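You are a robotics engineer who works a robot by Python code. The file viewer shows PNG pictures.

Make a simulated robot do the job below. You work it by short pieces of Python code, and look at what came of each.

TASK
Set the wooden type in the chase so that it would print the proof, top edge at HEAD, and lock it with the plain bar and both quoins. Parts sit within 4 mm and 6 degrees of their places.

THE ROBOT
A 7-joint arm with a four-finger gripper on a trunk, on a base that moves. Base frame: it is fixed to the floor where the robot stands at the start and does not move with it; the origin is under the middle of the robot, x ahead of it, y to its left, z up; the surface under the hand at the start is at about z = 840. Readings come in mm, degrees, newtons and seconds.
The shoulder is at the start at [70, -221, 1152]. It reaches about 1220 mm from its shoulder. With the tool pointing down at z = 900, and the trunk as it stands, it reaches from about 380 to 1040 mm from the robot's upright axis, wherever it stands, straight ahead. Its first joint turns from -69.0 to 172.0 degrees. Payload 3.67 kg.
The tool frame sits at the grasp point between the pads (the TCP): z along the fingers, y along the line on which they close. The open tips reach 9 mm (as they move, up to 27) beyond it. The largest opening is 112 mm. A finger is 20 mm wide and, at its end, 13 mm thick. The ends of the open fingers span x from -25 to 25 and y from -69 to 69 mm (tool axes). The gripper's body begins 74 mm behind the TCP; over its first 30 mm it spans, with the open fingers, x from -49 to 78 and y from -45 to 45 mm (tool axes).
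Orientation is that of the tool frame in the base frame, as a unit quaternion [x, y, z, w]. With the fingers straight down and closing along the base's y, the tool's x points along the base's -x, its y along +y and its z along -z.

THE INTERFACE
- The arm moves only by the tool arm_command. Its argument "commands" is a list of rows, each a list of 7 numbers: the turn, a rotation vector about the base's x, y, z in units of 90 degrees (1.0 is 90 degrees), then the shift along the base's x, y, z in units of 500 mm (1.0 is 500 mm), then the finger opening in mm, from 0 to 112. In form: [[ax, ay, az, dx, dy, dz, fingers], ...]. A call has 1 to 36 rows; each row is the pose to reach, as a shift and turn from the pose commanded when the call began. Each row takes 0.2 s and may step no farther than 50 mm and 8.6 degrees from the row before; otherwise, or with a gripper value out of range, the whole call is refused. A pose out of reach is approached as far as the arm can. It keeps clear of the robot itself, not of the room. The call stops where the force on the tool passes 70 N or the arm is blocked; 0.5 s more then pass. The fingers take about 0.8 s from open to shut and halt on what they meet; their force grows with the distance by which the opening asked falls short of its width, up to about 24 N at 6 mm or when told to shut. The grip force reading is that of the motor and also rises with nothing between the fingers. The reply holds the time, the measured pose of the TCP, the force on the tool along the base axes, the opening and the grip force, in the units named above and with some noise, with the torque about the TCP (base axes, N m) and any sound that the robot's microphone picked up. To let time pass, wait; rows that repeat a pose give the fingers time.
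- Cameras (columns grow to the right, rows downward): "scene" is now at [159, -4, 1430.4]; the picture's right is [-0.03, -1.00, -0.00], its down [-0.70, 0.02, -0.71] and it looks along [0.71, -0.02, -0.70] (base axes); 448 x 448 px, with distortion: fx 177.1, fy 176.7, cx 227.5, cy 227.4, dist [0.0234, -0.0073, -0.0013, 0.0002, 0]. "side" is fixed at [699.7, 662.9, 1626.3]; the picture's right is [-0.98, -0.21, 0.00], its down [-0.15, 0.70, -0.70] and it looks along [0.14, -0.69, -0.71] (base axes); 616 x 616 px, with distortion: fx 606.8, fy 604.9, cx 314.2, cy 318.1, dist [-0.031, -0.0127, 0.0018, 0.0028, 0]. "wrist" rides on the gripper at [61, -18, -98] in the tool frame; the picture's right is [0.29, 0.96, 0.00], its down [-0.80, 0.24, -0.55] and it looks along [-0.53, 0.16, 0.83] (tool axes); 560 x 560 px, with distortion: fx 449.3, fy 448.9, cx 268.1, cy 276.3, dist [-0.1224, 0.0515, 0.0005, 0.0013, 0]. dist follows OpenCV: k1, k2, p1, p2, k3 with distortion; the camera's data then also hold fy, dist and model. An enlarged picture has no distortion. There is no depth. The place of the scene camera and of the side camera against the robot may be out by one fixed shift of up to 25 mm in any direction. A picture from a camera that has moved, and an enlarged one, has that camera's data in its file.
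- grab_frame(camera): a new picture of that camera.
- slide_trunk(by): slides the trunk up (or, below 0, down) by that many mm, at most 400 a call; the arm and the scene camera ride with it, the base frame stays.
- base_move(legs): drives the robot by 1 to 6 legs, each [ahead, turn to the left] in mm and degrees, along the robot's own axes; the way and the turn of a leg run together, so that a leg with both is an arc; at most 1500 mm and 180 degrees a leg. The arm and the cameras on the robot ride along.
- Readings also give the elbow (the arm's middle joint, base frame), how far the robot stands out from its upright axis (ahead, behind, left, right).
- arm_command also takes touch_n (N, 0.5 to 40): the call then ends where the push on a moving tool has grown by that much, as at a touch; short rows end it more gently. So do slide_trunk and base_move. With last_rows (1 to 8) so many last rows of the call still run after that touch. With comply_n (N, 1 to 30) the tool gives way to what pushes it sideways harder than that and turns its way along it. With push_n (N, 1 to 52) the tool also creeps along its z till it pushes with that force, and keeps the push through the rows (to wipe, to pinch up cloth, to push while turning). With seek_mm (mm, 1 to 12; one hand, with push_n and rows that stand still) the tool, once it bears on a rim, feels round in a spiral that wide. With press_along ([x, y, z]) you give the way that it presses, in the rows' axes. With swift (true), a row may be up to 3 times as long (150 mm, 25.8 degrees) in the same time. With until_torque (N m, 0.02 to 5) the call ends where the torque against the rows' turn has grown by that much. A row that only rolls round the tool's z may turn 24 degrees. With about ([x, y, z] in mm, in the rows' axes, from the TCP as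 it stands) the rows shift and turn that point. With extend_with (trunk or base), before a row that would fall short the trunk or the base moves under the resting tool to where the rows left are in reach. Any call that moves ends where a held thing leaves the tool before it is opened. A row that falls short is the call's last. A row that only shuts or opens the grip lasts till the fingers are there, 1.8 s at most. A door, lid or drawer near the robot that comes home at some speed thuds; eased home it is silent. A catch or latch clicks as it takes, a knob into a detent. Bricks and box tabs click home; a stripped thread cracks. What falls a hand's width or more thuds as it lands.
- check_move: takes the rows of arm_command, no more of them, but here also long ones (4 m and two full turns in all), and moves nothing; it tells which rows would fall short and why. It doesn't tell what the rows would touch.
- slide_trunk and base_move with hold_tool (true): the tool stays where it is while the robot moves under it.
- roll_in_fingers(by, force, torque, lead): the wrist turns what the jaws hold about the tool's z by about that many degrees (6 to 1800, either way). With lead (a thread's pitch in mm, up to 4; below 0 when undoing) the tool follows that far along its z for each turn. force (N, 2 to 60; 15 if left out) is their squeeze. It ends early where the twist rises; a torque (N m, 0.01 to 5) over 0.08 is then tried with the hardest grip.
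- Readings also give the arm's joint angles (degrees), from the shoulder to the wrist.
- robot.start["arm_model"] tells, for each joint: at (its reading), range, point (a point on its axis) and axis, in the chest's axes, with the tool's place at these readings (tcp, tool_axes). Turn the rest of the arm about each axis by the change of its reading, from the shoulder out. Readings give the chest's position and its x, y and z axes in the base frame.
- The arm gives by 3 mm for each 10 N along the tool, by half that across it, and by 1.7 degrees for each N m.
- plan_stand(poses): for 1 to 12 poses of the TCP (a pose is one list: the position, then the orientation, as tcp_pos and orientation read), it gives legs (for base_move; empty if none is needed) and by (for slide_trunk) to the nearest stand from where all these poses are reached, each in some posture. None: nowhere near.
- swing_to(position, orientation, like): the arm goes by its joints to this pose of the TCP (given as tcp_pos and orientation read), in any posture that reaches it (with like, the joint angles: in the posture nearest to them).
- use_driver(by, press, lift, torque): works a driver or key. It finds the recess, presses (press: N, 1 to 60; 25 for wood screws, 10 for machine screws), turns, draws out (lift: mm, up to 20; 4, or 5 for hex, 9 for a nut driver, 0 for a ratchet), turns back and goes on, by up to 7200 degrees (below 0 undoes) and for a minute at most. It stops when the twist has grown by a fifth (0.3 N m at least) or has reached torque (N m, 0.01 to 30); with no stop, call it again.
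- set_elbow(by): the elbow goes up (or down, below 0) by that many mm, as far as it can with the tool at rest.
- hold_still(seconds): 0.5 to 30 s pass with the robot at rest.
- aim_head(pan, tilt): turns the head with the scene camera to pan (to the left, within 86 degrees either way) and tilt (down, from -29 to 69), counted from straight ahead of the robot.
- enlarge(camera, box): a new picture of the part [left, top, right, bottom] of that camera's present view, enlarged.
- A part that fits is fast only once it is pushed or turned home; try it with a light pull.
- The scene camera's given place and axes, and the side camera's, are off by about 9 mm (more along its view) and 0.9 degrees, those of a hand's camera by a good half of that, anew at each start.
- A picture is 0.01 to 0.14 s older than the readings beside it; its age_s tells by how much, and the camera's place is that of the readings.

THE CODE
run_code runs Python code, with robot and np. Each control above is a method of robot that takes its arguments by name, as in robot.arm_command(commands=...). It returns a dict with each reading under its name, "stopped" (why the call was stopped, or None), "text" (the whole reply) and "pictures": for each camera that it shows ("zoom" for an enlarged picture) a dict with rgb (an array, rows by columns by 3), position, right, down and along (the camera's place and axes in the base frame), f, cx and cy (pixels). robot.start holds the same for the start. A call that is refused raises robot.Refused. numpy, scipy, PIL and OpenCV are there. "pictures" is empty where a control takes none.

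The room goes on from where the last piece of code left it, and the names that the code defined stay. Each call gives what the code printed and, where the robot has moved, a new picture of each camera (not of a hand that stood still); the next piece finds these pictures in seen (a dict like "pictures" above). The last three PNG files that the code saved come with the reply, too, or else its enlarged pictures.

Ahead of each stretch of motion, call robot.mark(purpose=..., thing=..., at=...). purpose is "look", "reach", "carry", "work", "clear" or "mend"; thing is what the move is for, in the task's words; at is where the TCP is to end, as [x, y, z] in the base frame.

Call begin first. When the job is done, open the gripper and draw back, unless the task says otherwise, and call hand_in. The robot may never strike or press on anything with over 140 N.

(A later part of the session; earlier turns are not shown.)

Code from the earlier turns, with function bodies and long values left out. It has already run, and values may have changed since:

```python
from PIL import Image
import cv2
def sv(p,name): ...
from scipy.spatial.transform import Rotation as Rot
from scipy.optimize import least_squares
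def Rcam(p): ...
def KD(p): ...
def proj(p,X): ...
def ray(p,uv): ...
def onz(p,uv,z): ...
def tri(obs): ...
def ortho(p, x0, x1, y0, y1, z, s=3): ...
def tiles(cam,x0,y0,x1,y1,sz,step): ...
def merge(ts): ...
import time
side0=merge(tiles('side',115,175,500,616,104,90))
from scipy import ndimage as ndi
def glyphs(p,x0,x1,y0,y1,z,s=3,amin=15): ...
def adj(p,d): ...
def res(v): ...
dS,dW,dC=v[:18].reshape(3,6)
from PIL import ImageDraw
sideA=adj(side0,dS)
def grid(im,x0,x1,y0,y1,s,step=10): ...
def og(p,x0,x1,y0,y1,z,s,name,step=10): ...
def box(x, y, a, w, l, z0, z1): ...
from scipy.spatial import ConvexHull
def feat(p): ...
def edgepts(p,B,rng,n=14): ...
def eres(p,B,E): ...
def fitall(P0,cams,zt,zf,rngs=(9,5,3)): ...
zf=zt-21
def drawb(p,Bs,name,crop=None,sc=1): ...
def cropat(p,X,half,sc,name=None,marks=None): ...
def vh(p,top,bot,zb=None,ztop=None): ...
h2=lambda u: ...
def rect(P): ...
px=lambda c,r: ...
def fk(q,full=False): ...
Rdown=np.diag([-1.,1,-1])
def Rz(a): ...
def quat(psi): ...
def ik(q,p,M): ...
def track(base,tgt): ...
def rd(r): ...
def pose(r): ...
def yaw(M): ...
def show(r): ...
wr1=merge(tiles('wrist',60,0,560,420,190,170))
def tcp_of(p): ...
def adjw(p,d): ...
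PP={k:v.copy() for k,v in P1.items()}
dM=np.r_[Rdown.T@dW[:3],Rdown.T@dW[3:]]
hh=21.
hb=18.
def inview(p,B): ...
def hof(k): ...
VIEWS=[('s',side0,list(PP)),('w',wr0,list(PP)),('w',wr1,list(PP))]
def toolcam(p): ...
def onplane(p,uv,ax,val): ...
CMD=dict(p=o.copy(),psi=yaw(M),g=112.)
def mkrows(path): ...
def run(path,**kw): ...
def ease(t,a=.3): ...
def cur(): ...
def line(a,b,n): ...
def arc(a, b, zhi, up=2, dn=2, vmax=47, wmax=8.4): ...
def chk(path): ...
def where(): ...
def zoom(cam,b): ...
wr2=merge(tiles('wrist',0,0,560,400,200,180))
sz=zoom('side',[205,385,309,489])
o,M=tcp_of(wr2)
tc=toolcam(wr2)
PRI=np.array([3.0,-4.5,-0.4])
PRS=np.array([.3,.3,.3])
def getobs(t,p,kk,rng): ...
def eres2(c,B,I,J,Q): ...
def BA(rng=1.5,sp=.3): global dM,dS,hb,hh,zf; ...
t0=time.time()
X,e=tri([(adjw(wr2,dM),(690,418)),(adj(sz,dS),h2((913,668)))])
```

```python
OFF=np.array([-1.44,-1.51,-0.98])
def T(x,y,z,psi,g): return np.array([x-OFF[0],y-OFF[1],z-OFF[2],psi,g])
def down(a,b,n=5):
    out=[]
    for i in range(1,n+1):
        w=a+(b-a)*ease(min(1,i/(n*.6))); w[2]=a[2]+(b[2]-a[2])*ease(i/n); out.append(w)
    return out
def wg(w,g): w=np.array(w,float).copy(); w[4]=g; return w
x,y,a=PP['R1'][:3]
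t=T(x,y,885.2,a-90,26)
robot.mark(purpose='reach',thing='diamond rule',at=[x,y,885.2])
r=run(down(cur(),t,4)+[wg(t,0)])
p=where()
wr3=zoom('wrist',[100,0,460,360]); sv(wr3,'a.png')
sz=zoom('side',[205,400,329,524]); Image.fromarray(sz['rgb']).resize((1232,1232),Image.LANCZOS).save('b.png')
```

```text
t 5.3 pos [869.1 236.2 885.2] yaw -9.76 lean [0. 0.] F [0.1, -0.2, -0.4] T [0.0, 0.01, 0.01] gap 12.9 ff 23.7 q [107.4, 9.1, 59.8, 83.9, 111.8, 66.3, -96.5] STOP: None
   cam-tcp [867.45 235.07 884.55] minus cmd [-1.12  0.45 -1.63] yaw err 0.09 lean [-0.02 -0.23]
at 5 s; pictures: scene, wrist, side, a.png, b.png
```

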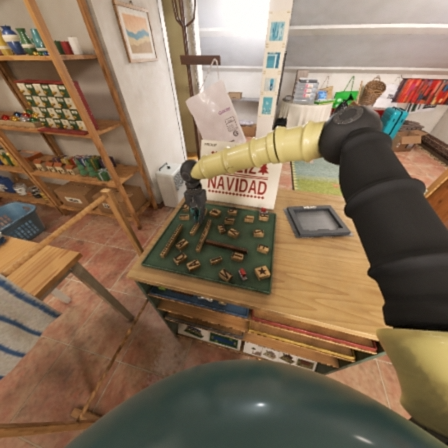

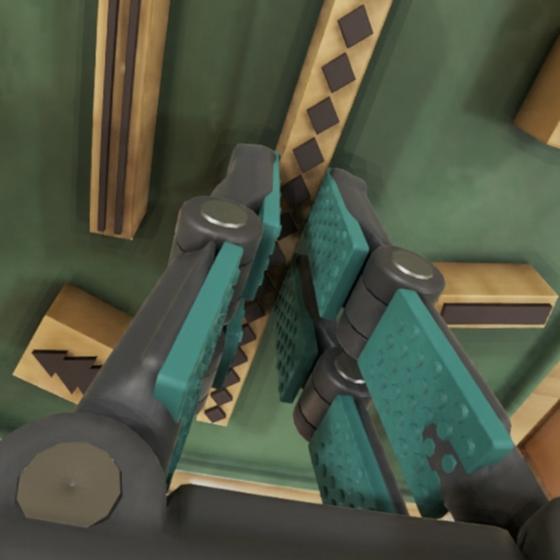

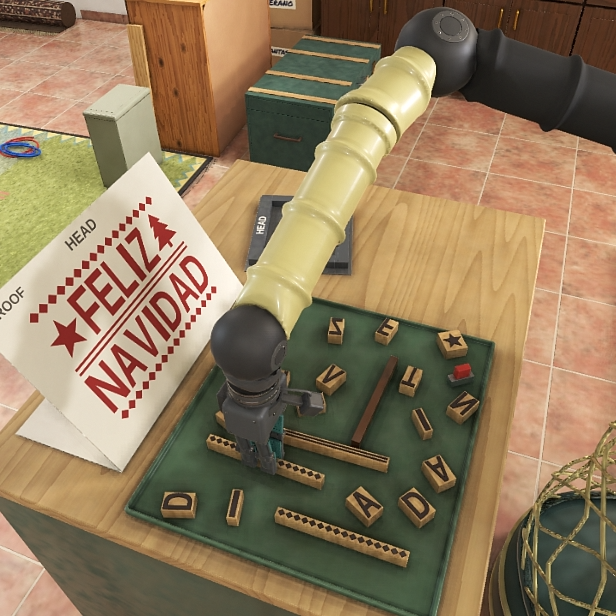

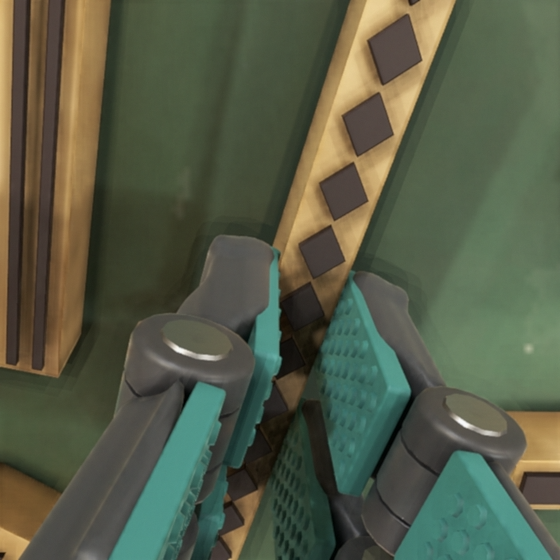

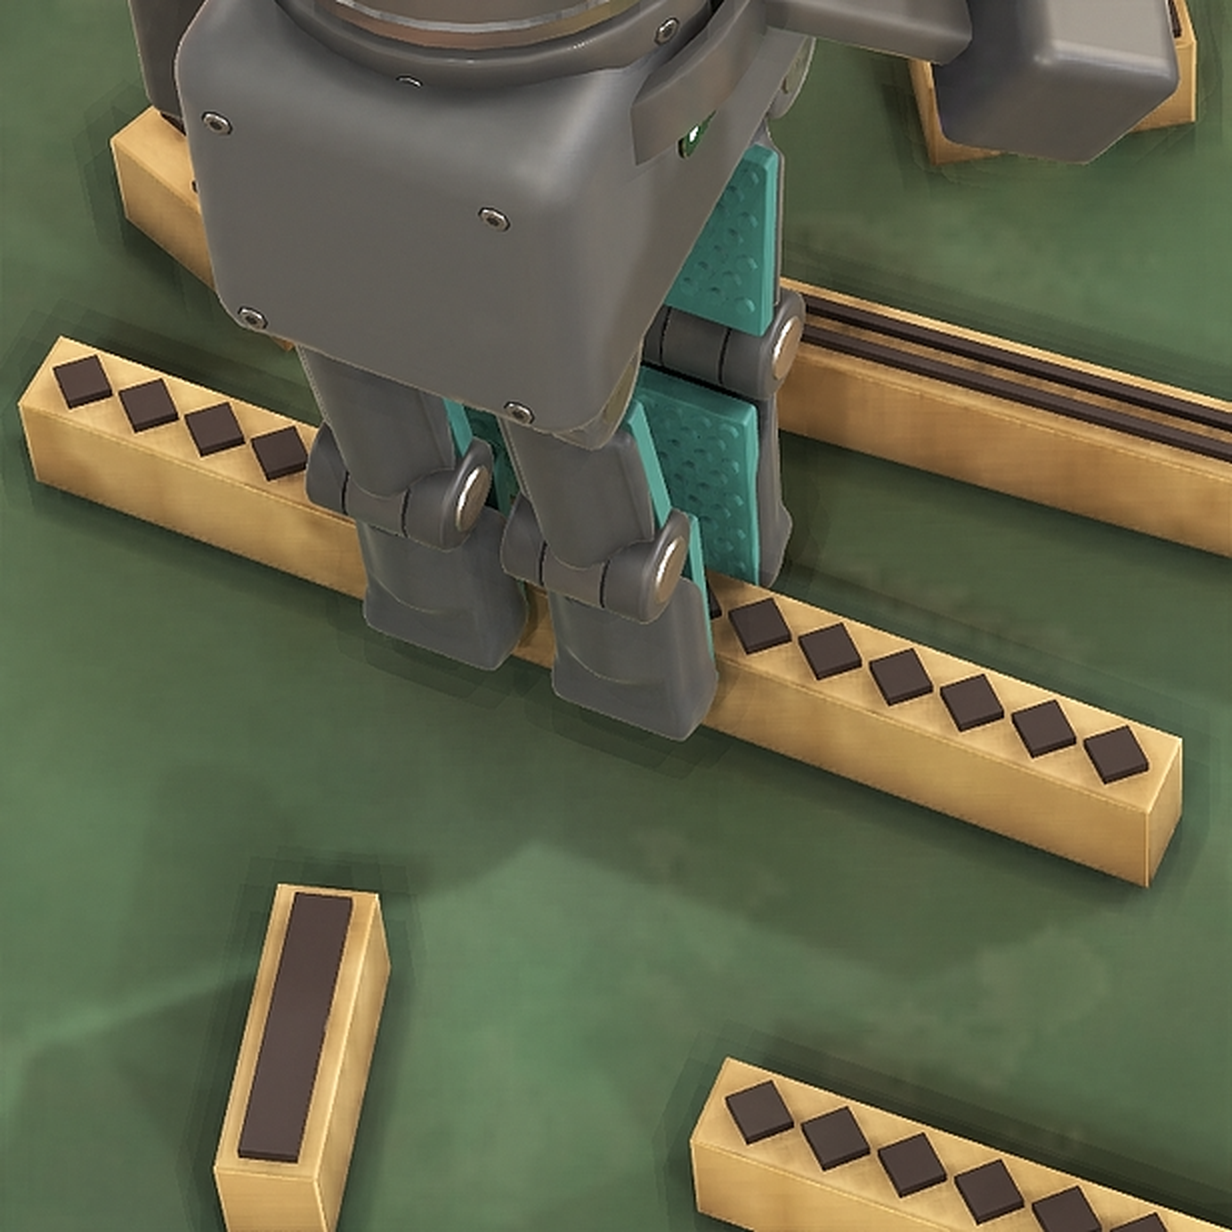

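```python
def fitone(k,cs,v0,z0,h=None,rngs=(3,1.5,1),free=(0,1,2)):
    v=np.r_[np.array(v0[:5],float),z0]; h=h or hof(k); free=list(free)
    for rng in rngs:
        B=box(*v[:5],v[5],v[5]+h); EE=[edgepts(c,B,max(2.5,rng*c['f']/np.linalg.norm(B[0]-c['position']))) for c in cs]
        def f(u):
            w=v.copy(); w[free]=u; B=box(*w[:5],w[5],w[5]+h); return np.concatenate([eres(c,B,E) for c,E in zip(cs,EE) if E]+[(u-v[free])*.02])
        s=least_squares(f,v[free],loss='cauchy',f_scale=.15); v[free]=s.x
    return v,[len(E) for E in EE],round(float(np.median(abs(s.fun))),2)
def CS(p): return adj(p,dS)
def CW(p): return adjw(p,dM)
o,M=tcp_of(p); f_=fitone('R1',[CS(sz),CW(p)],PP['R1'],zf); print(f_, 'in tool',M.T@(np.r_[f_[0][:2],zf]-o),yaw(M))
# chase frame from the side camera
uvC=proj(sideA,[[*px(c,r),861.3] for c,r in [(195,278),(826,177),(904,678),(273,777)]])
zc=zf+15; Cc=onz(CS(side0),uvC,zc); rect(Cc)
CO=(Cc[0,:2]+Cc[1,:2])/2; CA=9.0
def ch(u,v): # u: toward the foot from the head wall, v: to the left of the middle
    a=np.radians(CA); return CO-u*np.array([np.cos(a),np.sin(a)])+v*np.array([-np.sin(a),np.cos(a)])
def chi(xy):
    a=np.radians(CA); d=np.array(xy)[...,:2]-CO; return np.stack([-d@[np.cos(a),np.sin(a)],d@[-np.sin(a),np.cos(a)]],-1)
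print(CO,chi(Cc))
OFF=np.array([-1.,0.5,-1.])
t=T(*ch(16,0),916,CA-90,0)
path=arc(cur(),t,945,up=2,dn=1); print(np.array(path)); chk(path)
robot.mark(purpose='carry',thing='diamond rule',at=[*ch(6.5,0),887])
r=run(path); p=where()
```

```text
(array([867.34, 233.35,  80.  , 180.51,  13.1 , 844.85]), [61, 12], 0.07) in tool [-0.17 -1.56 39.7 ] -9.879212454927476
[[997.5, -220.0, 859.9], [1025.9, -400.3, 859.9], [882.6, -422.4, 859.9], [854.7, -242.2, 859.9]] sides [182.5 145.  182.4 144.5] dirs [ -81.  -171.2   98.8    8.8]
[1011.71 -310.17] [[ -0.04  91.24]
 [  0.04 -91.24]
 [145.04 -90.66]
 [144.42  91.74]]
[[ 868.56  234.62  894.93   -9.97    0.  ]
 [ 868.56  234.62  915.59   -9.97    0.  ]
 [ 870.62  225.86  936.25  -11.1     0.  ]
 [ 876.78  199.56  945.    -14.51    0.  ]
 [ 886.53  157.93  945.    -19.91    0.  ]
 [ 896.8   114.11  945.    -25.6     0.  ]
 [ 907.07   70.28  945.    -31.28    0.  ]
 [ 917.33   26.46  945.    -36.96    0.  ]
 [ 927.6   -17.36  945.    -42.64    0.  ]
 [ 937.87  -61.19  945.    -48.33    0.  ]
 [ 948.14 -105.01  945.    -54.01    0.  ]
 [ 958.41 -148.83  945.    -59.69    0.  ]
 [ 968.67 -192.66  945.    -65.37    0.  ]
 [ 978.94 -236.48  945.    -71.06    0.  ]
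 [ 988.7  -278.11  945.    -76.45    0.  ]
 [ 994.86 -304.41  937.67  -79.86    0.  ]
 [ 996.91 -313.17  924.33  -81.      0.  ]
 [ 996.91 -313.17  917.    -81.      0.  ]]
every row is in reach
t 10.0 pos [ 996.5 -309.7  918.7] yaw -80.92 lean [0.16 0.01] F [-0.3, -0.7, -1.7] T [0.0, -0.02, 0.02] gap 12.9 ff 24.1 q [118.5, 48.0, 42.7, 83.7, 112.8, 68.3, -67.3] STOP: None
   cam-tcp [ 996.83 -312.15  917.78] minus cmd [-0.08  1.03  0.78] yaw err 0.07 lean [ 0.08 -0.14]
at 10 s; pictures: scene, wrist, side
```

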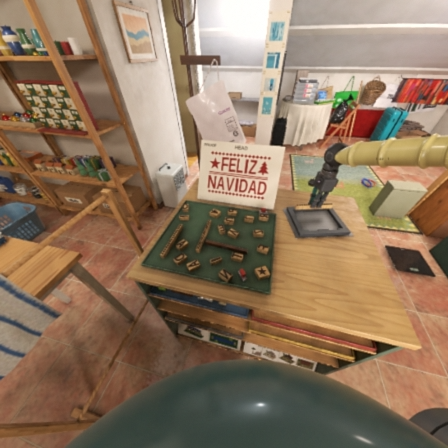

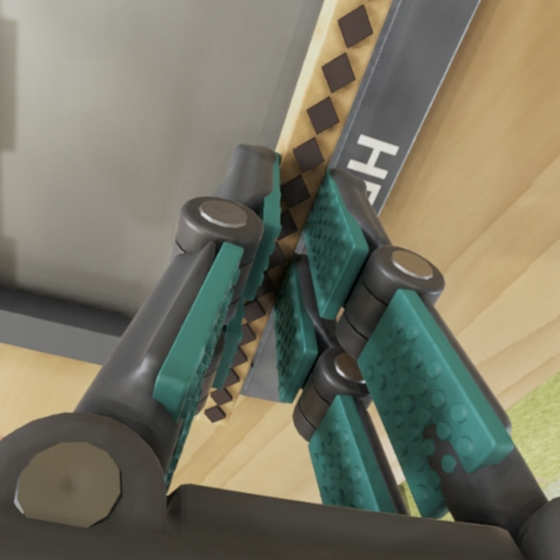

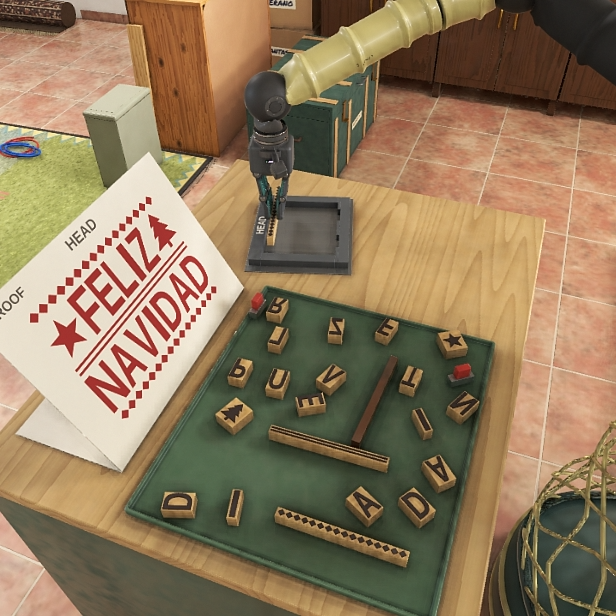

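```python
def big(p,name,sc=2):
    Image.fromarray(p['rgb']).resize((p['rgb'].shape[1]*sc,p['rgb'].shape[0]*sc),Image.LANCZOS).save(name)
sz=zoom('side',[232,172,336,276]); wr4=merge([zoom('wrist',b) for b in ([0,0,280,280],[240,0,520,280],[0,200,280,480],[240,200,520,480])])
o,M=tcp_of(wr4)
def chase_lines():
    Bi=box(*ch(72.3,0),CA,182.5,144.6,zf,zc); Bo=box(*ch(75.2,0),CA,226.5,194.4,zf,zc); return [Bi,Bo[:4]]
Br=box(o[0],o[1],yaw(M)+90,180.4,13,o[2]-39.7,o[2]-39.7+21.06)
drawb(CS(sz),chase_lines()+[Br],'a.png',sc=2); drawb(CW(wr4),chase_lines()+[Br],'b.png',sc=1)
```

```text
at 10 s; pictures: a.png, b.png
```

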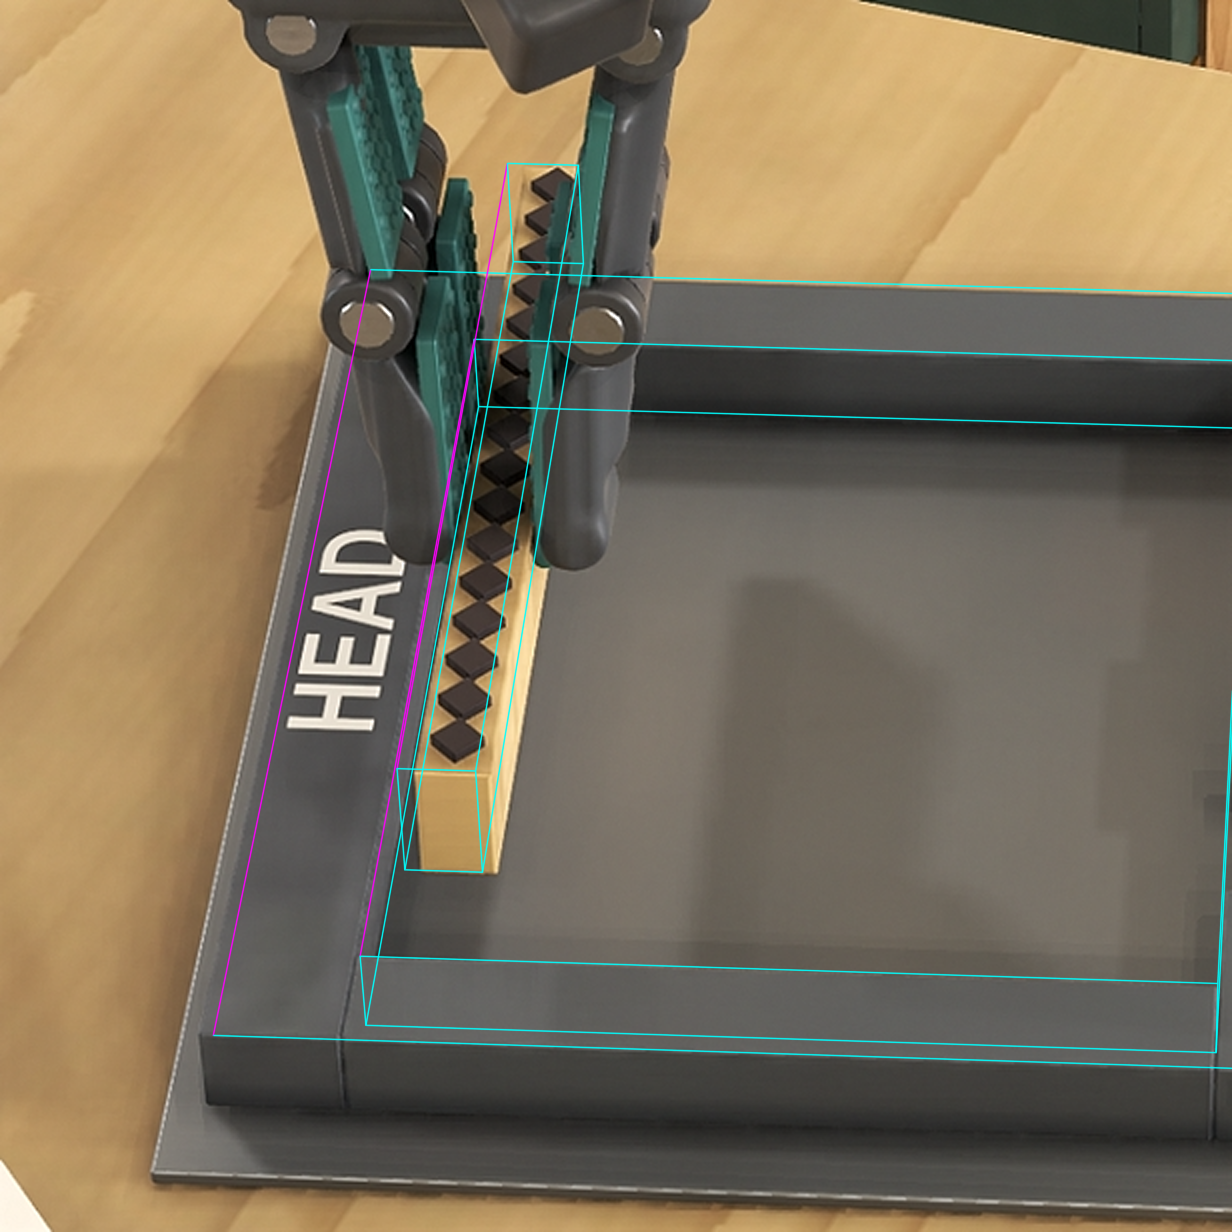

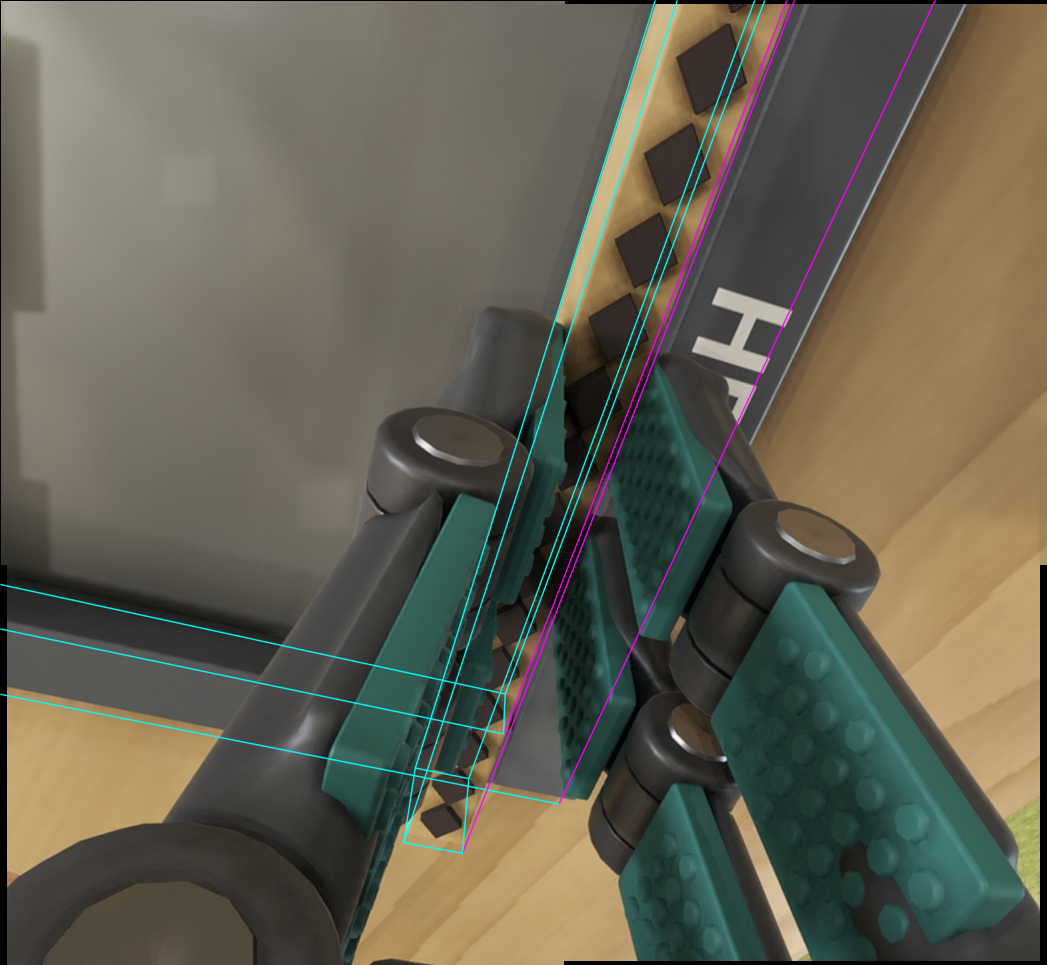

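```python
def orthoC(p,u0,u1,v0,v1,z,s):
    us=u0+(np.arange(int((u1-u0)*s))+.5)/s; vs=v1-(np.arange(int((v1-v0)*s))+.5)/s
    VV,UU=np.meshgrid(vs,us); a=np.radians(CA)
    X=CO[0]-UU*np.cos(a)-VV*np.sin(a); Y=CO[1]-UU*np.sin(a)+VV*np.cos(a)
    P=np.c_[X.ravel(),Y.ravel(),np.full(X.size,z)]; uv=proj(p,P).astype(np.float32)
    return cv2.remap(p['rgb'],uv[:,0].reshape(X.shape),uv[:,1].reshape(X.shape),cv2.INTER_CUBIC)
def ogC(p,u0,u1,v0,v1,z,s,name=None,gam=1,step=10,al=45):
    im=orthoC(p,u0,u1,v0,v1,z,s); im=(255*(im/255.)**gam).astype(np.uint8); I=Image.fromarray(im); d=ImageDraw.Draw(I,'RGBA')
    for u in np.arange(np.ceil(u0/step)*step,u1,step): r=(u-u0)*s-.5; d.line([(0,r),(I.width,r)],fill=(0,255,255,al)); d.text((1,r),str(int(u)),fill=(255,255,0,255))
    for v in np.arange(np.ceil(v0/step)*step,v1,step): c=(v1-v)*s-.5; d.line([(c,0),(c,I.height)],fill=(0,255,255,al)); d.text((c,1),str(int(v)),fill=(255,255,0,255))
    if name: I.save(name)
    return I
ogC(CS(side0),-30,180,-120,125,zc,6,'a.png',gam=.8)
ogC(CW(wr4),-30,180,-120,125,zc,6,'b.png',gam=.8)
sc1=zoom('scene',[280,178,356,254]); big(sc1,'c.png',3)
```

```text
at 10 s; pictures: a.png, b.png, c.png
```

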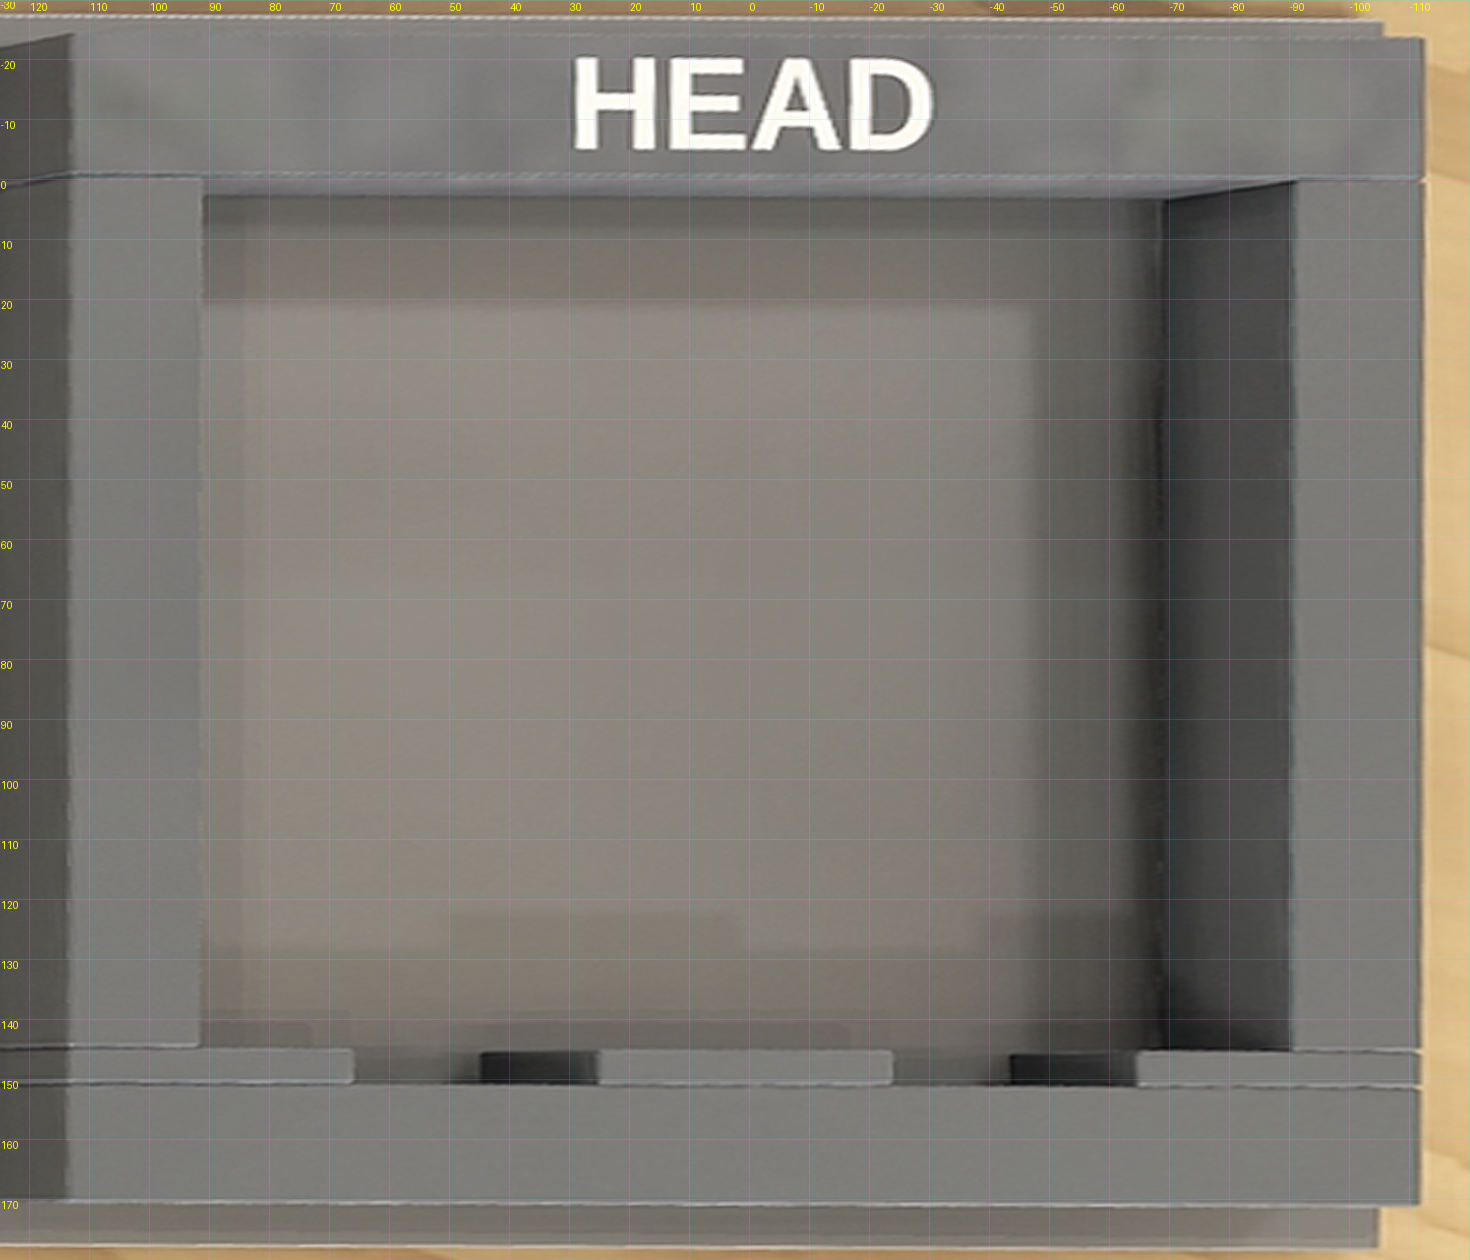

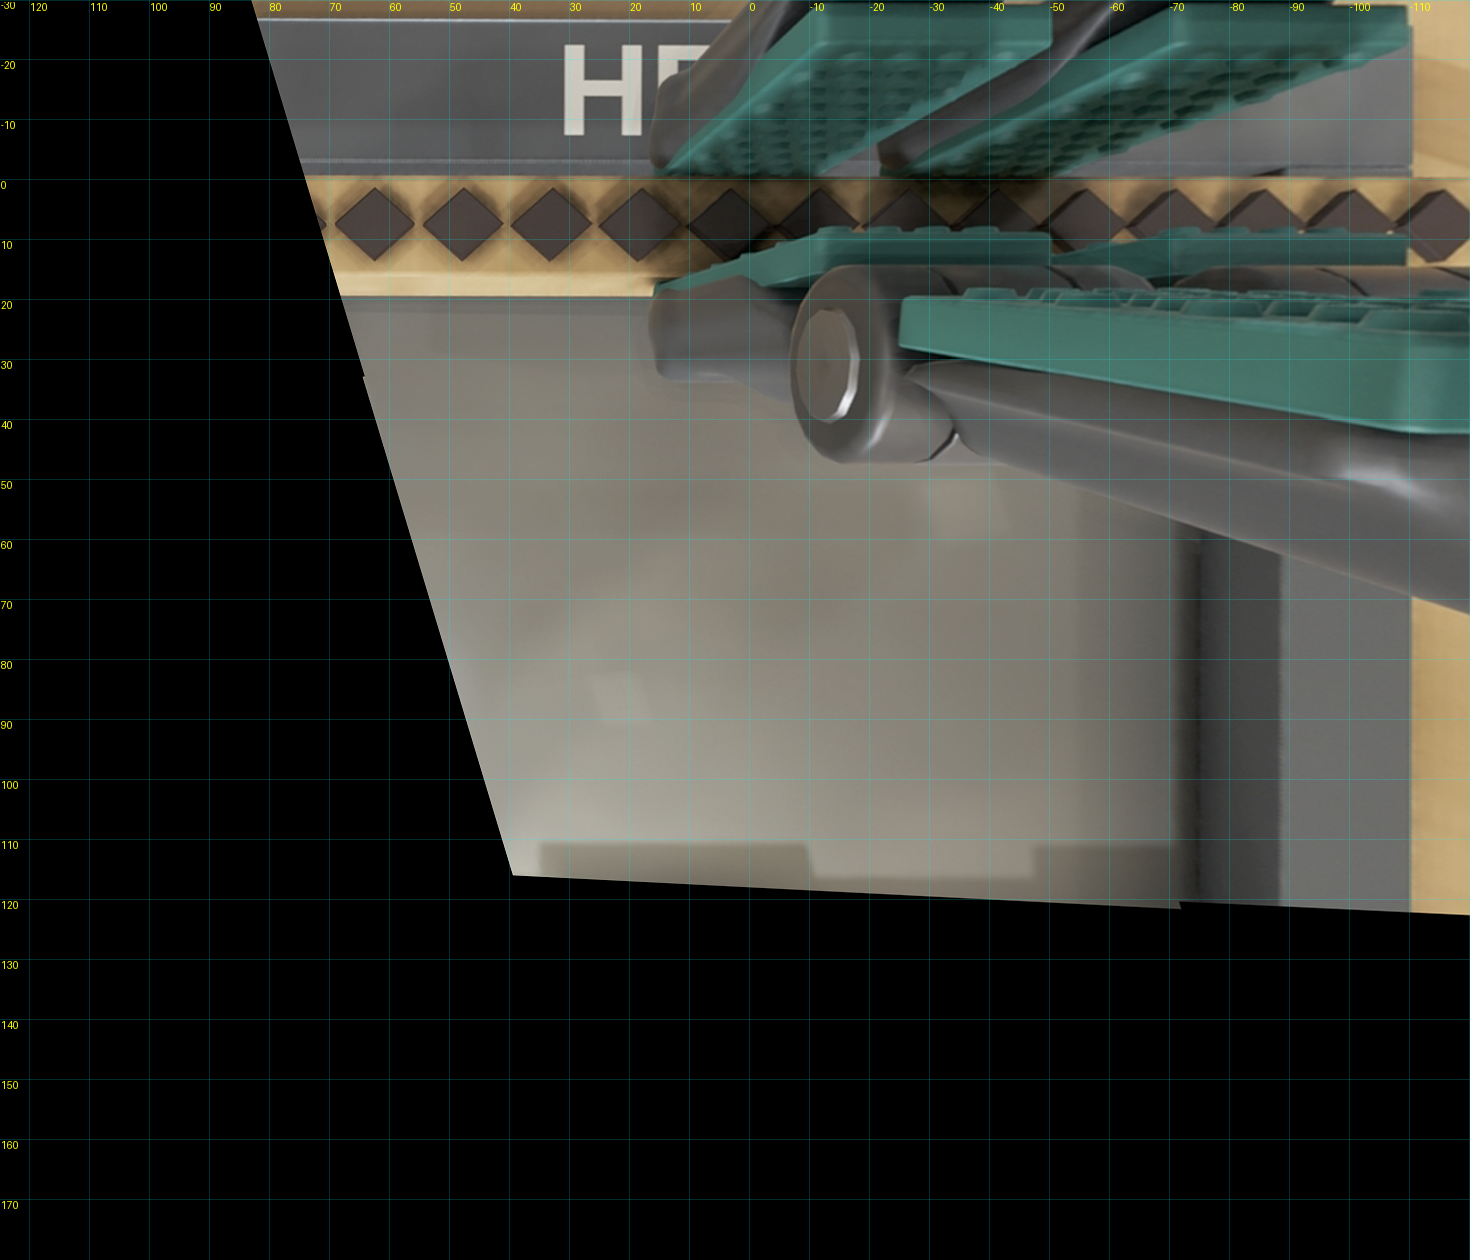

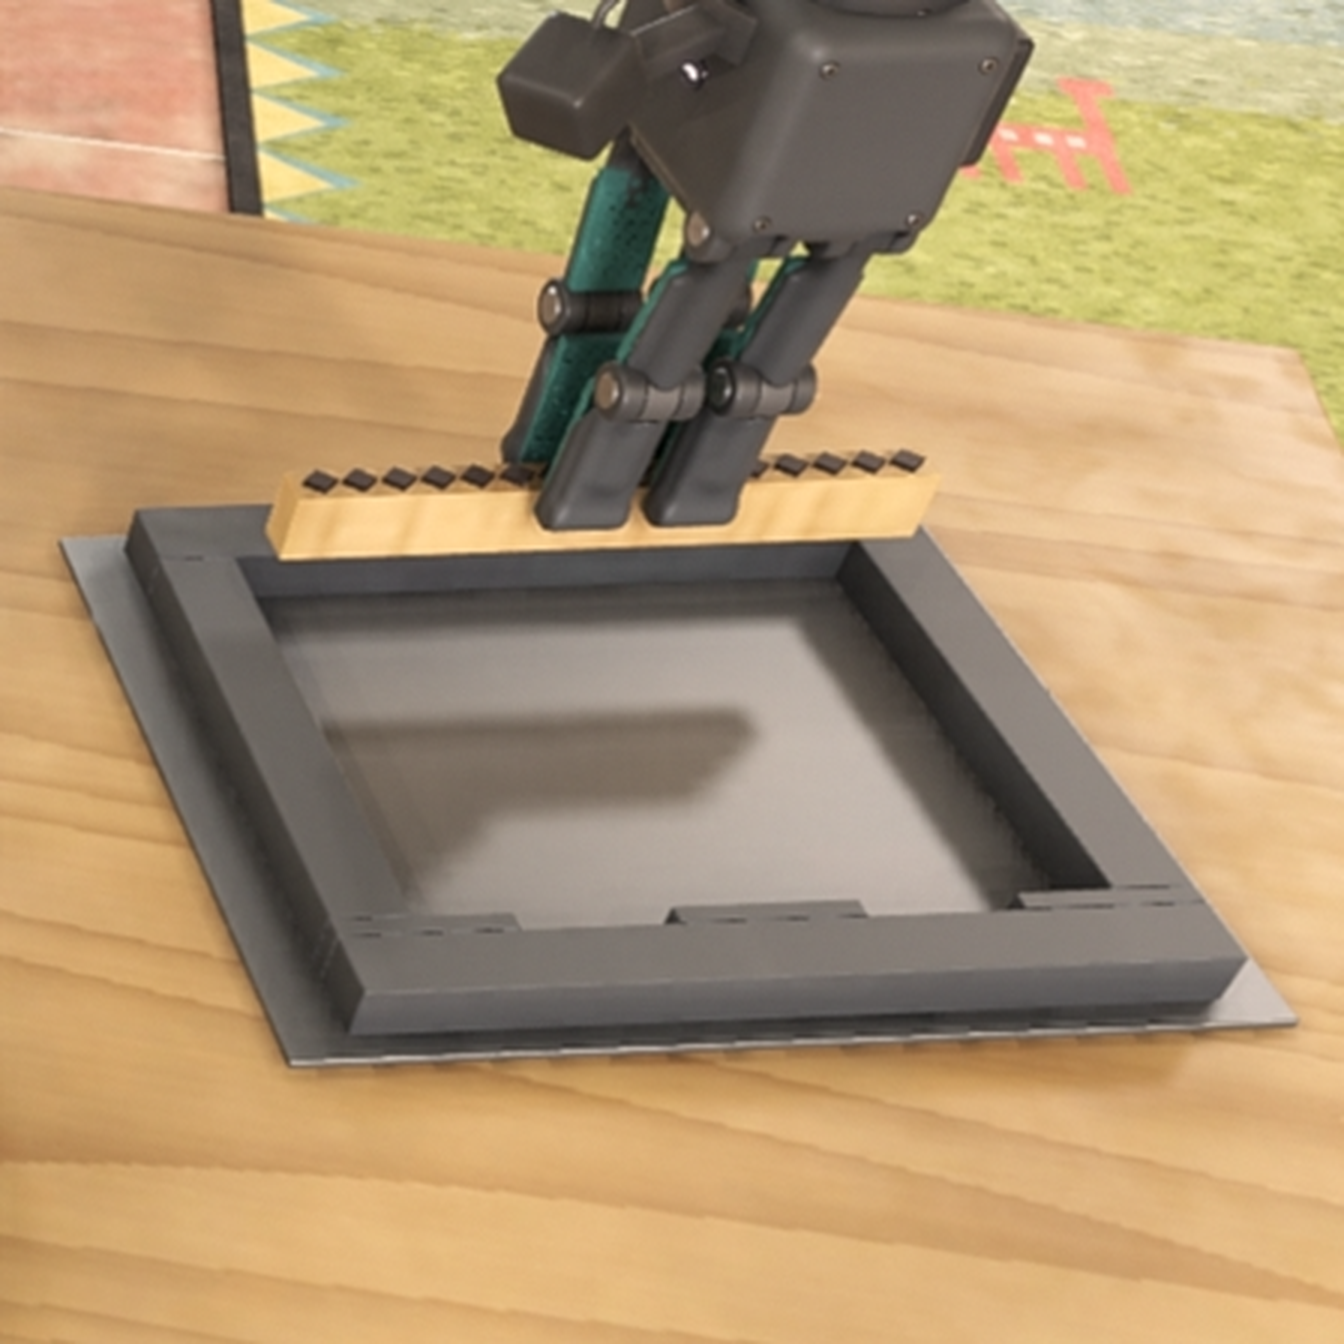

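```python
CO=ch(-0.2,0); CA=8.79
def ch3(u,v,z): return np.r_[ch(u,v),z]
def cbox(u0,u1,v0,v1,z0,z1): return box(*ch((u0+u1)/2,(v0+v1)/2),CA,abs(v1-v0),abs(u1-u0),z0,z1)
WI,WO,LI,LN,LO,LH=91.25,112.6,145.1,151.1,171.0,-24.0
def chase_boxes(): return [cbox(LH,0,-WO,WO,zf,zc),cbox(0,LN,WI,WO,zf,zc),cbox(0,LN,-WO,-WI,zf,zc),cbox(LN,LO,-WO,WO,zf,zc),cbox(LI,LN,-24.6,24.6,zf,zc),cbox(LI,LN,65.4,WI,zf,zc),cbox(LI,LN,-WI,-65.4,zf,zc)]
def chase_segs():
    S=[]
    def pl(pts,z):
        for a,b in zip(pts[:-1],pts[1:]): S.append((ch3(*a,z),ch3(*b,z)))
    pl([(LH,WO),(LH,-WO),(LO,-WO),(LO,WO),(LH,WO)],zc)
    pl([(0,WI),(0,-WI),(LI,-WI),(LI,-65.4),(LN,-65.4),(LN,-24.6),(LI,-24.6),(LI,24.6),(LN,24.6),(LN,65.4),(LI,65.4),(LI,WI),(0,WI)],zc)
    pl([(-20.05,29.1),(-4.7,29.1)],zc); pl([(-20.05,16.25),(-4.7,16.25)],zc)
    return S
def hit(B,o,P,m=0.):
    # is the way from o to each P blocked by box B (8 corners), grown by m
    c=B.mean(0); A=np.array([B[0]-B[3],B[0]-B[1],B[0]-B[4]]); h=np.linalg.norm(A,axis=1); A=A/h[:,None]; h=h/2+m
    oo=A@(o-c); d=(P-o)@A.T; d[abs(d)<1e-9]=1e-9
    t1=(-h-oo)/d; t2=(h-oo)/d; lo=np.minimum(t1,t2).max(1); hi=np.maximum(t1,t2).min(1)
    return (lo<hi)&(lo<1)&(hi>0)
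def tipz(g): return float(np.interp(g,[0,13,32,45,60,80,112],[26.8,26.6,25.5,24.2,22.2,18.3,8]))
def tb(x0,x1,y0,y1,z0,z1): return np.array([[x1,y1,z1],[x1,y0,z1],[x0,y0,z1],[x0,y1,z1],[x1,y1,z0],[x1,y0,z0],[x0,y0,z0],[x0,y1,z0]],float)
def grip_boxes(o,M,g,cam=True):
    t=tipz(g); Bs=[]
    for s in (1,-1):
        Bs+=[tb(-25,25,s*(g/2),s*(g/2+13),t-42,t),tb(-27,27,s*(g/2+2),s*(g/2+21),t-58,t-38)]
        for k in range(4):
            y=g/2+4+(16-g/2)*(k+.5)/4; Bs.append(tb(-26,26,s*(y-3),s*(y+19),t-55+(-80-t+55)*(k+1)/4,t-55+(-80-t+55)*k/4))
    Bs.append(tb(-45,33,-46,46,-240,-72))
    if cam: Bs.append(tb(30,100,-45,10,-150,-92))
    return [B@M.T+o for B in Bs]
def chans(p):
    if 'ch' not in p:
        im=cv2.GaussianBlur(p['rgb'].astype(np.float32),(0,0),.8); p['ch']=(np.log(im.mean(-1)+15),(im[...,0]-im[...,2])/(im.sum(-1)+40)*3,(im[...,0]-im[...,1])/(im.sum(-1)+40)*3)
    return p['ch']
BE=[(0,1),(1,2),(2,3),(3,0),(4,5),(5,6),(6,7),(7,4),(0,4),(1,5),(2,6),(3,7)]
def sil(c,B):
    h=ConvexHull(proj(c,B)).vertices; return list(zip(h,np.roll(h,-1)))
def search(c,a,b,rng,occ,gocc,kind,cen=None,step=3.):
    n=int(np.clip(np.linalg.norm(b-a)/step,3,40)); ts=np.linspace(.1,.9,n) if n<10 else np.linspace(.03,.97,n); P=a+ts[:,None]*(b-a); o=c['position']
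    ok=((P-o)@c['along'])>.72*np.linalg.norm(P-o,axis=1)
    for B in occ: ok&=~hit(B,o,P,-.25)
    for B in gocc: ok&=~hit(B,o,P,1.+rng*.5)
    if not ok.any(): return []
    P=P[ok]; ts=ts[ok]; uv=proj(c,P); e=proj(c,P+(b-a)*1e-3)-uv; nn=np.c_[e[:,1],-e[:,0]]/np.linalg.norm(e,axis=1)[:,None]
    if cen is not None: nn*=np.sign(((uv-proj(c,cen))*nn).sum(1))[:,None]
    L,Wd,Rg=chans(c); H,W=L.shape; out=[]
    for q,n_,t,X in zip(uv,nn,ts,P):
        k=c['f']/np.linalg.norm(X-o); R_=max(2.,rng*k); s=np.arange(-R_-3,R_+3.01,.25); pts=q+s[:,None]*n_
        if pts.min()<3 or pts[:,0].max()>W-4 or pts[:,1].max()>H-4: continue
        sm=lambda F:ndi.map_coordinates(F,[pts[:,1],pts[:,0]],order=1)
        l=sm(L)
        if l.min()<2.75: continue
        if kind=='wood': w=sm(Wd); g=-np.gradient(w)*4; th=.035
        elif kind=='tray': w=sm(Rg); g=-np.gradient(w)*4; th=.03
        else: g=abs(np.gradient(l))*4+abs(np.gradient(sm(Wd)))*4; th=.025
        gg=g*np.exp(-.5*(s/R_)**2); i=np.argmax(gg[12:-12])+12
        if g[i]<th or not(g[i]>=g[i-1] and g[i]>=g[i+1]): continue
        if kind=='wood' and not (w[i-10]>.33 and w[i+10]<.3): continue
        if kind=='tray' and not (w[i-10]>.02 and w[i+10]<-.05): continue
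        out.append((t,*pts[i],*n_,k))
    return out
PLACED={}   # name: [u,v,dyaw]
def dims(k): return PP[k][3]-.2,PP[k][4]-.3
def pbox(k,q): return box(*ch(q[0],q[1]),CA+q[2],*DIM[k],zf,zf+hof(k))
DIM={k:[PP[k][3]-.15,42.5] for k in PP}
for k in ('R1','R2','DR'): DIM[k]=[180.2,12.9]
DIM['bar']=[180.2,12.7]
def hbox(k,h,o,M):
    # h: in-tool x,y,z of the foot's middle, yaw of the letter's top against the hand's yaw, two leans
    B=box(0,0,h[3],*DIM[k],0,hof(k))@Rdown.T
    c=np.array([0,0,-hof(k)+3]); B=(B-c)@Rot.from_rotvec(np.radians([h[4],h[5],0])).as_matrix().T+c
    return (B+h[:3])@M.T+o
def track(pics,g,held=None,h0=None,hs=(.7,.2,.5,.3,.5,.5),d0=None,rngs=(4,2.5,1.5,.9),free=(),ps=1.5,tray=(),ov='a.png',sd0=(2.5,2.5,1.5,.2,.2,.25)):
    # pics: list of (kind, picture), the first a wrist picture
    o0,M0=tcp_of(pics[0][1]); free=list(free)
    v=np.r_[np.zeros(6) if d0 is None else d0,np.zeros(6) if h0 is None else h0,dC2,np.ravel([PLACED[k] for k in free])]
    m0=v.copy(); m0[3:6]=0; sd=np.r_[sd0,hs,[6,6,6,.5,.5,.5],[ps,ps,2]*len(free)]
    def state(v):
        Rd=Rot.from_rotvec(np.radians(v[3:6])).as_matrix(); o=o0+v[:3]; M=Rd@M0; cs=[]
        for t,p in pics:
            if t=='w':
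                c=CW(p); c['position']=o+Rd@(c['position']-o0)
                for k in('right','down','along'): c[k]=Rd@c[k]
            else: c=CS(p) if t=='s' else adj(p,v[12:18])
            cs.append(c)
        Bs={k:pbox(k,v[18+3*free.index(k):][:3] if k in free else q) for k,q in PLACED.items()}
        for k in tray: Bs[k]=box(*PP[k],zf,zf+hof(k))
        if held: Bs[held]=hbox(held,v[6:12],o,M)
        return o,M,cs,Bs
    for t,p in pics: chans(p)
    CSG=chase_segs() if not tray else []; CB=chase_boxes()
    for rng in rngs:
        o,M,cs,Bs=state(v); obs=[]
        for ci,c in enumerate(cs):
            go=grip_boxes(o,M,g,pics[ci][0]!='w'); allB=list(Bs.values())
            if pics[ci][0]!='s':
                for si,(a,b) in enumerate(CSG):
                    E=search(c,a,b,rng,CB,go+allB,'grey')
                    if len(E)>1: obs.append((ci,None,si,0,np.array(E)))
            for k,B in Bs.items():
                if pics[ci][0]=='s' and k!=held and k not in free: continue
                if ((B-c['position'])@c['along']).min()<10: continue
                for i,j in sil(c,B):
                    E=search(c,B[i],B[j],rng if not(k==held and pics[ci][0]=='w') else min(rng,2),CB,go+[b for kk,b in Bs.items() if kk!=k and (kk==held or k==held)],'tray' if tray else 'wood',B.mean(0),2.5) 
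                    if k!=held: E=[e for e in E if not any(hit(b,c['position'],(B[i]+e[0]*(B[j]-B[i]))[None],.8)[0] for kk,b in Bs.items() if kk!=k)]
                    if len(E)>1: obs.append((ci,k,i,j,np.array(E)))
        def rs(v):
            o,M,cs,Bs=state(v); r=[]
            for ci,k,i,j,E in obs:
                a,b=CSG[i] if k is None else (Bs[k][i],Bs[k][j])
                r.append(((proj(cs[ci],a+E[:,:1]*(b-a))-E[:,1:3])*E[:,3:5]).sum(1)/E[:,5])
            return r
        sg=np.concatenate([np.full(len(ob[4]),dict(w=.15,s=.15,c=.3)[pics[ob[0]][0]]*(1.6 if ob[1] is None else 1)) for ob in obs]); wn=np.concatenate([np.full(len(ob[4]),min(1,3/len(ob[4]))) for ob in obs])
        for it in range(4):
            r0=np.concatenate(rs(v)); J=np.array([(np.concatenate(rs(v+1e-3*e))-r0)/1e-3 for e in np.eye(len(v))]).T
            w=wn/sg**2/(1+(r0/np.maximum(sg*1.5,rng*.3/(1+it)))**2); H=J.T@(J*w[:,None])+np.diag(1/sd**2)
            v=v-np.linalg.solve(H,J.T@(w*r0)+(v-m0)/sd**2)
    o,M,cs,Bs=state(v); r=rs(v); s=np.sqrt(np.diag(np.linalg.inv(H)))
    print('hand err',v[:6],'sd',s[:6],'| res',[(pics[ci][0],sum(len(x) for x,ob in zip(r,obs) if ob[0]==ci),round(float(np.median(np.abs(np.concatenate([x for x,ob in zip(r,obs) if ob[0]==ci]+[[0]])))),2)) for ci in range(len(cs))])
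    out=dict(o=o,M=M,v=v,h=v[6:12],cs=cs,Bs=Bs,off=o-CMD['p'])
    if held:
        B=Bs[held]; c=B[4:].mean(0); a=np.degrees(np.arctan2(*(B[0]-B[3])[1::-1])); out.update(uv=chi(c),z=c[2]-zf,da=(a-CA+90)%180-90)
        print(held,'in hand',v[6:12],'| foot u,v',chi(c),'z %.2f'%(c[2]-zf),'dyaw %.2f'%out['da'],'foot corners z',B[4:,2]-zf)
    for i,k in enumerate(free): PLACED[k]=v[18+3*i:21+3*i].copy(); print('  ',k,PLACED[k],'sd',s[18+3*i:21+3*i])
    print('tool uv',chi(o),'z %.2f'%o[2],'yaw %.2f'%yaw(M),'off',out['off'])
    if ov:
        ims=[]
        for ci,c in enumerate(cs):
            sc=700/max(c['rgb'].shape[:2]); im=cv2.resize(c['rgb'],None,fx=sc,fy=sc,interpolation=cv2.INTER_AREA if sc<1 else cv2.INTER_CUBIC)
            for ob,x in zip(obs,r):
                if ob[0]!=ci: continue
                for e,xx in zip(ob[4],x):
                    q=(e[1:3]+e[3:5]*xx*e[5]+.5)*sc-.5; cv2.circle(im,(int(q[0]*16),int(q[1]*16)),20,(0,255,0) if abs(xx)<.4 else (255,0,0),-1,cv2.LINE_AA,4)
            ims.append(np.pad(im,((0,max(0,700-im.shape[0])),(0,0),(0,0)))[:700])
        Image.fromarray(np.hstack(ims)).save(ov)
    return out
# scene camera against the chase, from corners
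h3=lambda u:(np.array(u,float)+.5)/3-.5
pk=[((LH,WO,zc),(136,510)),((LO,WO,zc),(365,993)),((LO,-WO,zc),(1246,960)),((LI,-WI,zc),(1110,887)),((0,WI,zc),(238,557)),((LO,WO,zf),(350,1032)),((LO,-WO,zf),(1219,998))]
s=least_squares(lambda d:np.r_[(proj(adj(sc1,d),[ch3(*a) for a,b in pk])-h3([b for a,b in pk])).ravel()/.6,(d-dC)/[5,5,5,.4,.4,.4]],dC); dC2=s.x; print(dC2,s.fun)
t0=time.time()
tr=track([('w',wr4),('s',sz),('c',sc1)],13,'R1',[0,0,39.7,90,0,0],d0=[-2.2,-2,0,0,0,0],rngs=(3,2,1.2,.8)); print(time.time()-t0)
```

```text
[-5.52 13.39 -3.7  -0.12  0.07 -0.64] [ 0.79 -0.78  0.94 -0.54  0.24 -1.07  0.51  0.99 -1.73  0.36 -0.23  0.5  -0.59  0.52 -1.02 -0.7   0.71  0.23  0.28 -0.11]
hand err [-2.64 -2.07 -0.06 -0.03 -0.04 -0.32] sd [0.19 0.24 0.45 0.18 0.15 0.14] | res [('w', 35, 0.06), ('s', 26, 0.05), ('c', 202, 0.12)]
R1 in hand [ 1.16 -0.16 40.28 89.77  0.41 -0.21] | foot u,v [18.36 -0.37] z 32.58 dyaw -0.27 foot corners z [31.9  33.19 33.26 31.97]
tool uv [18.14 -1.32] z 917.72 yaw -81.25 off [-2.72 -1.05  0.72]
3.2591052055358887
at 10 s; pictures: none, as the robot has not moved
```

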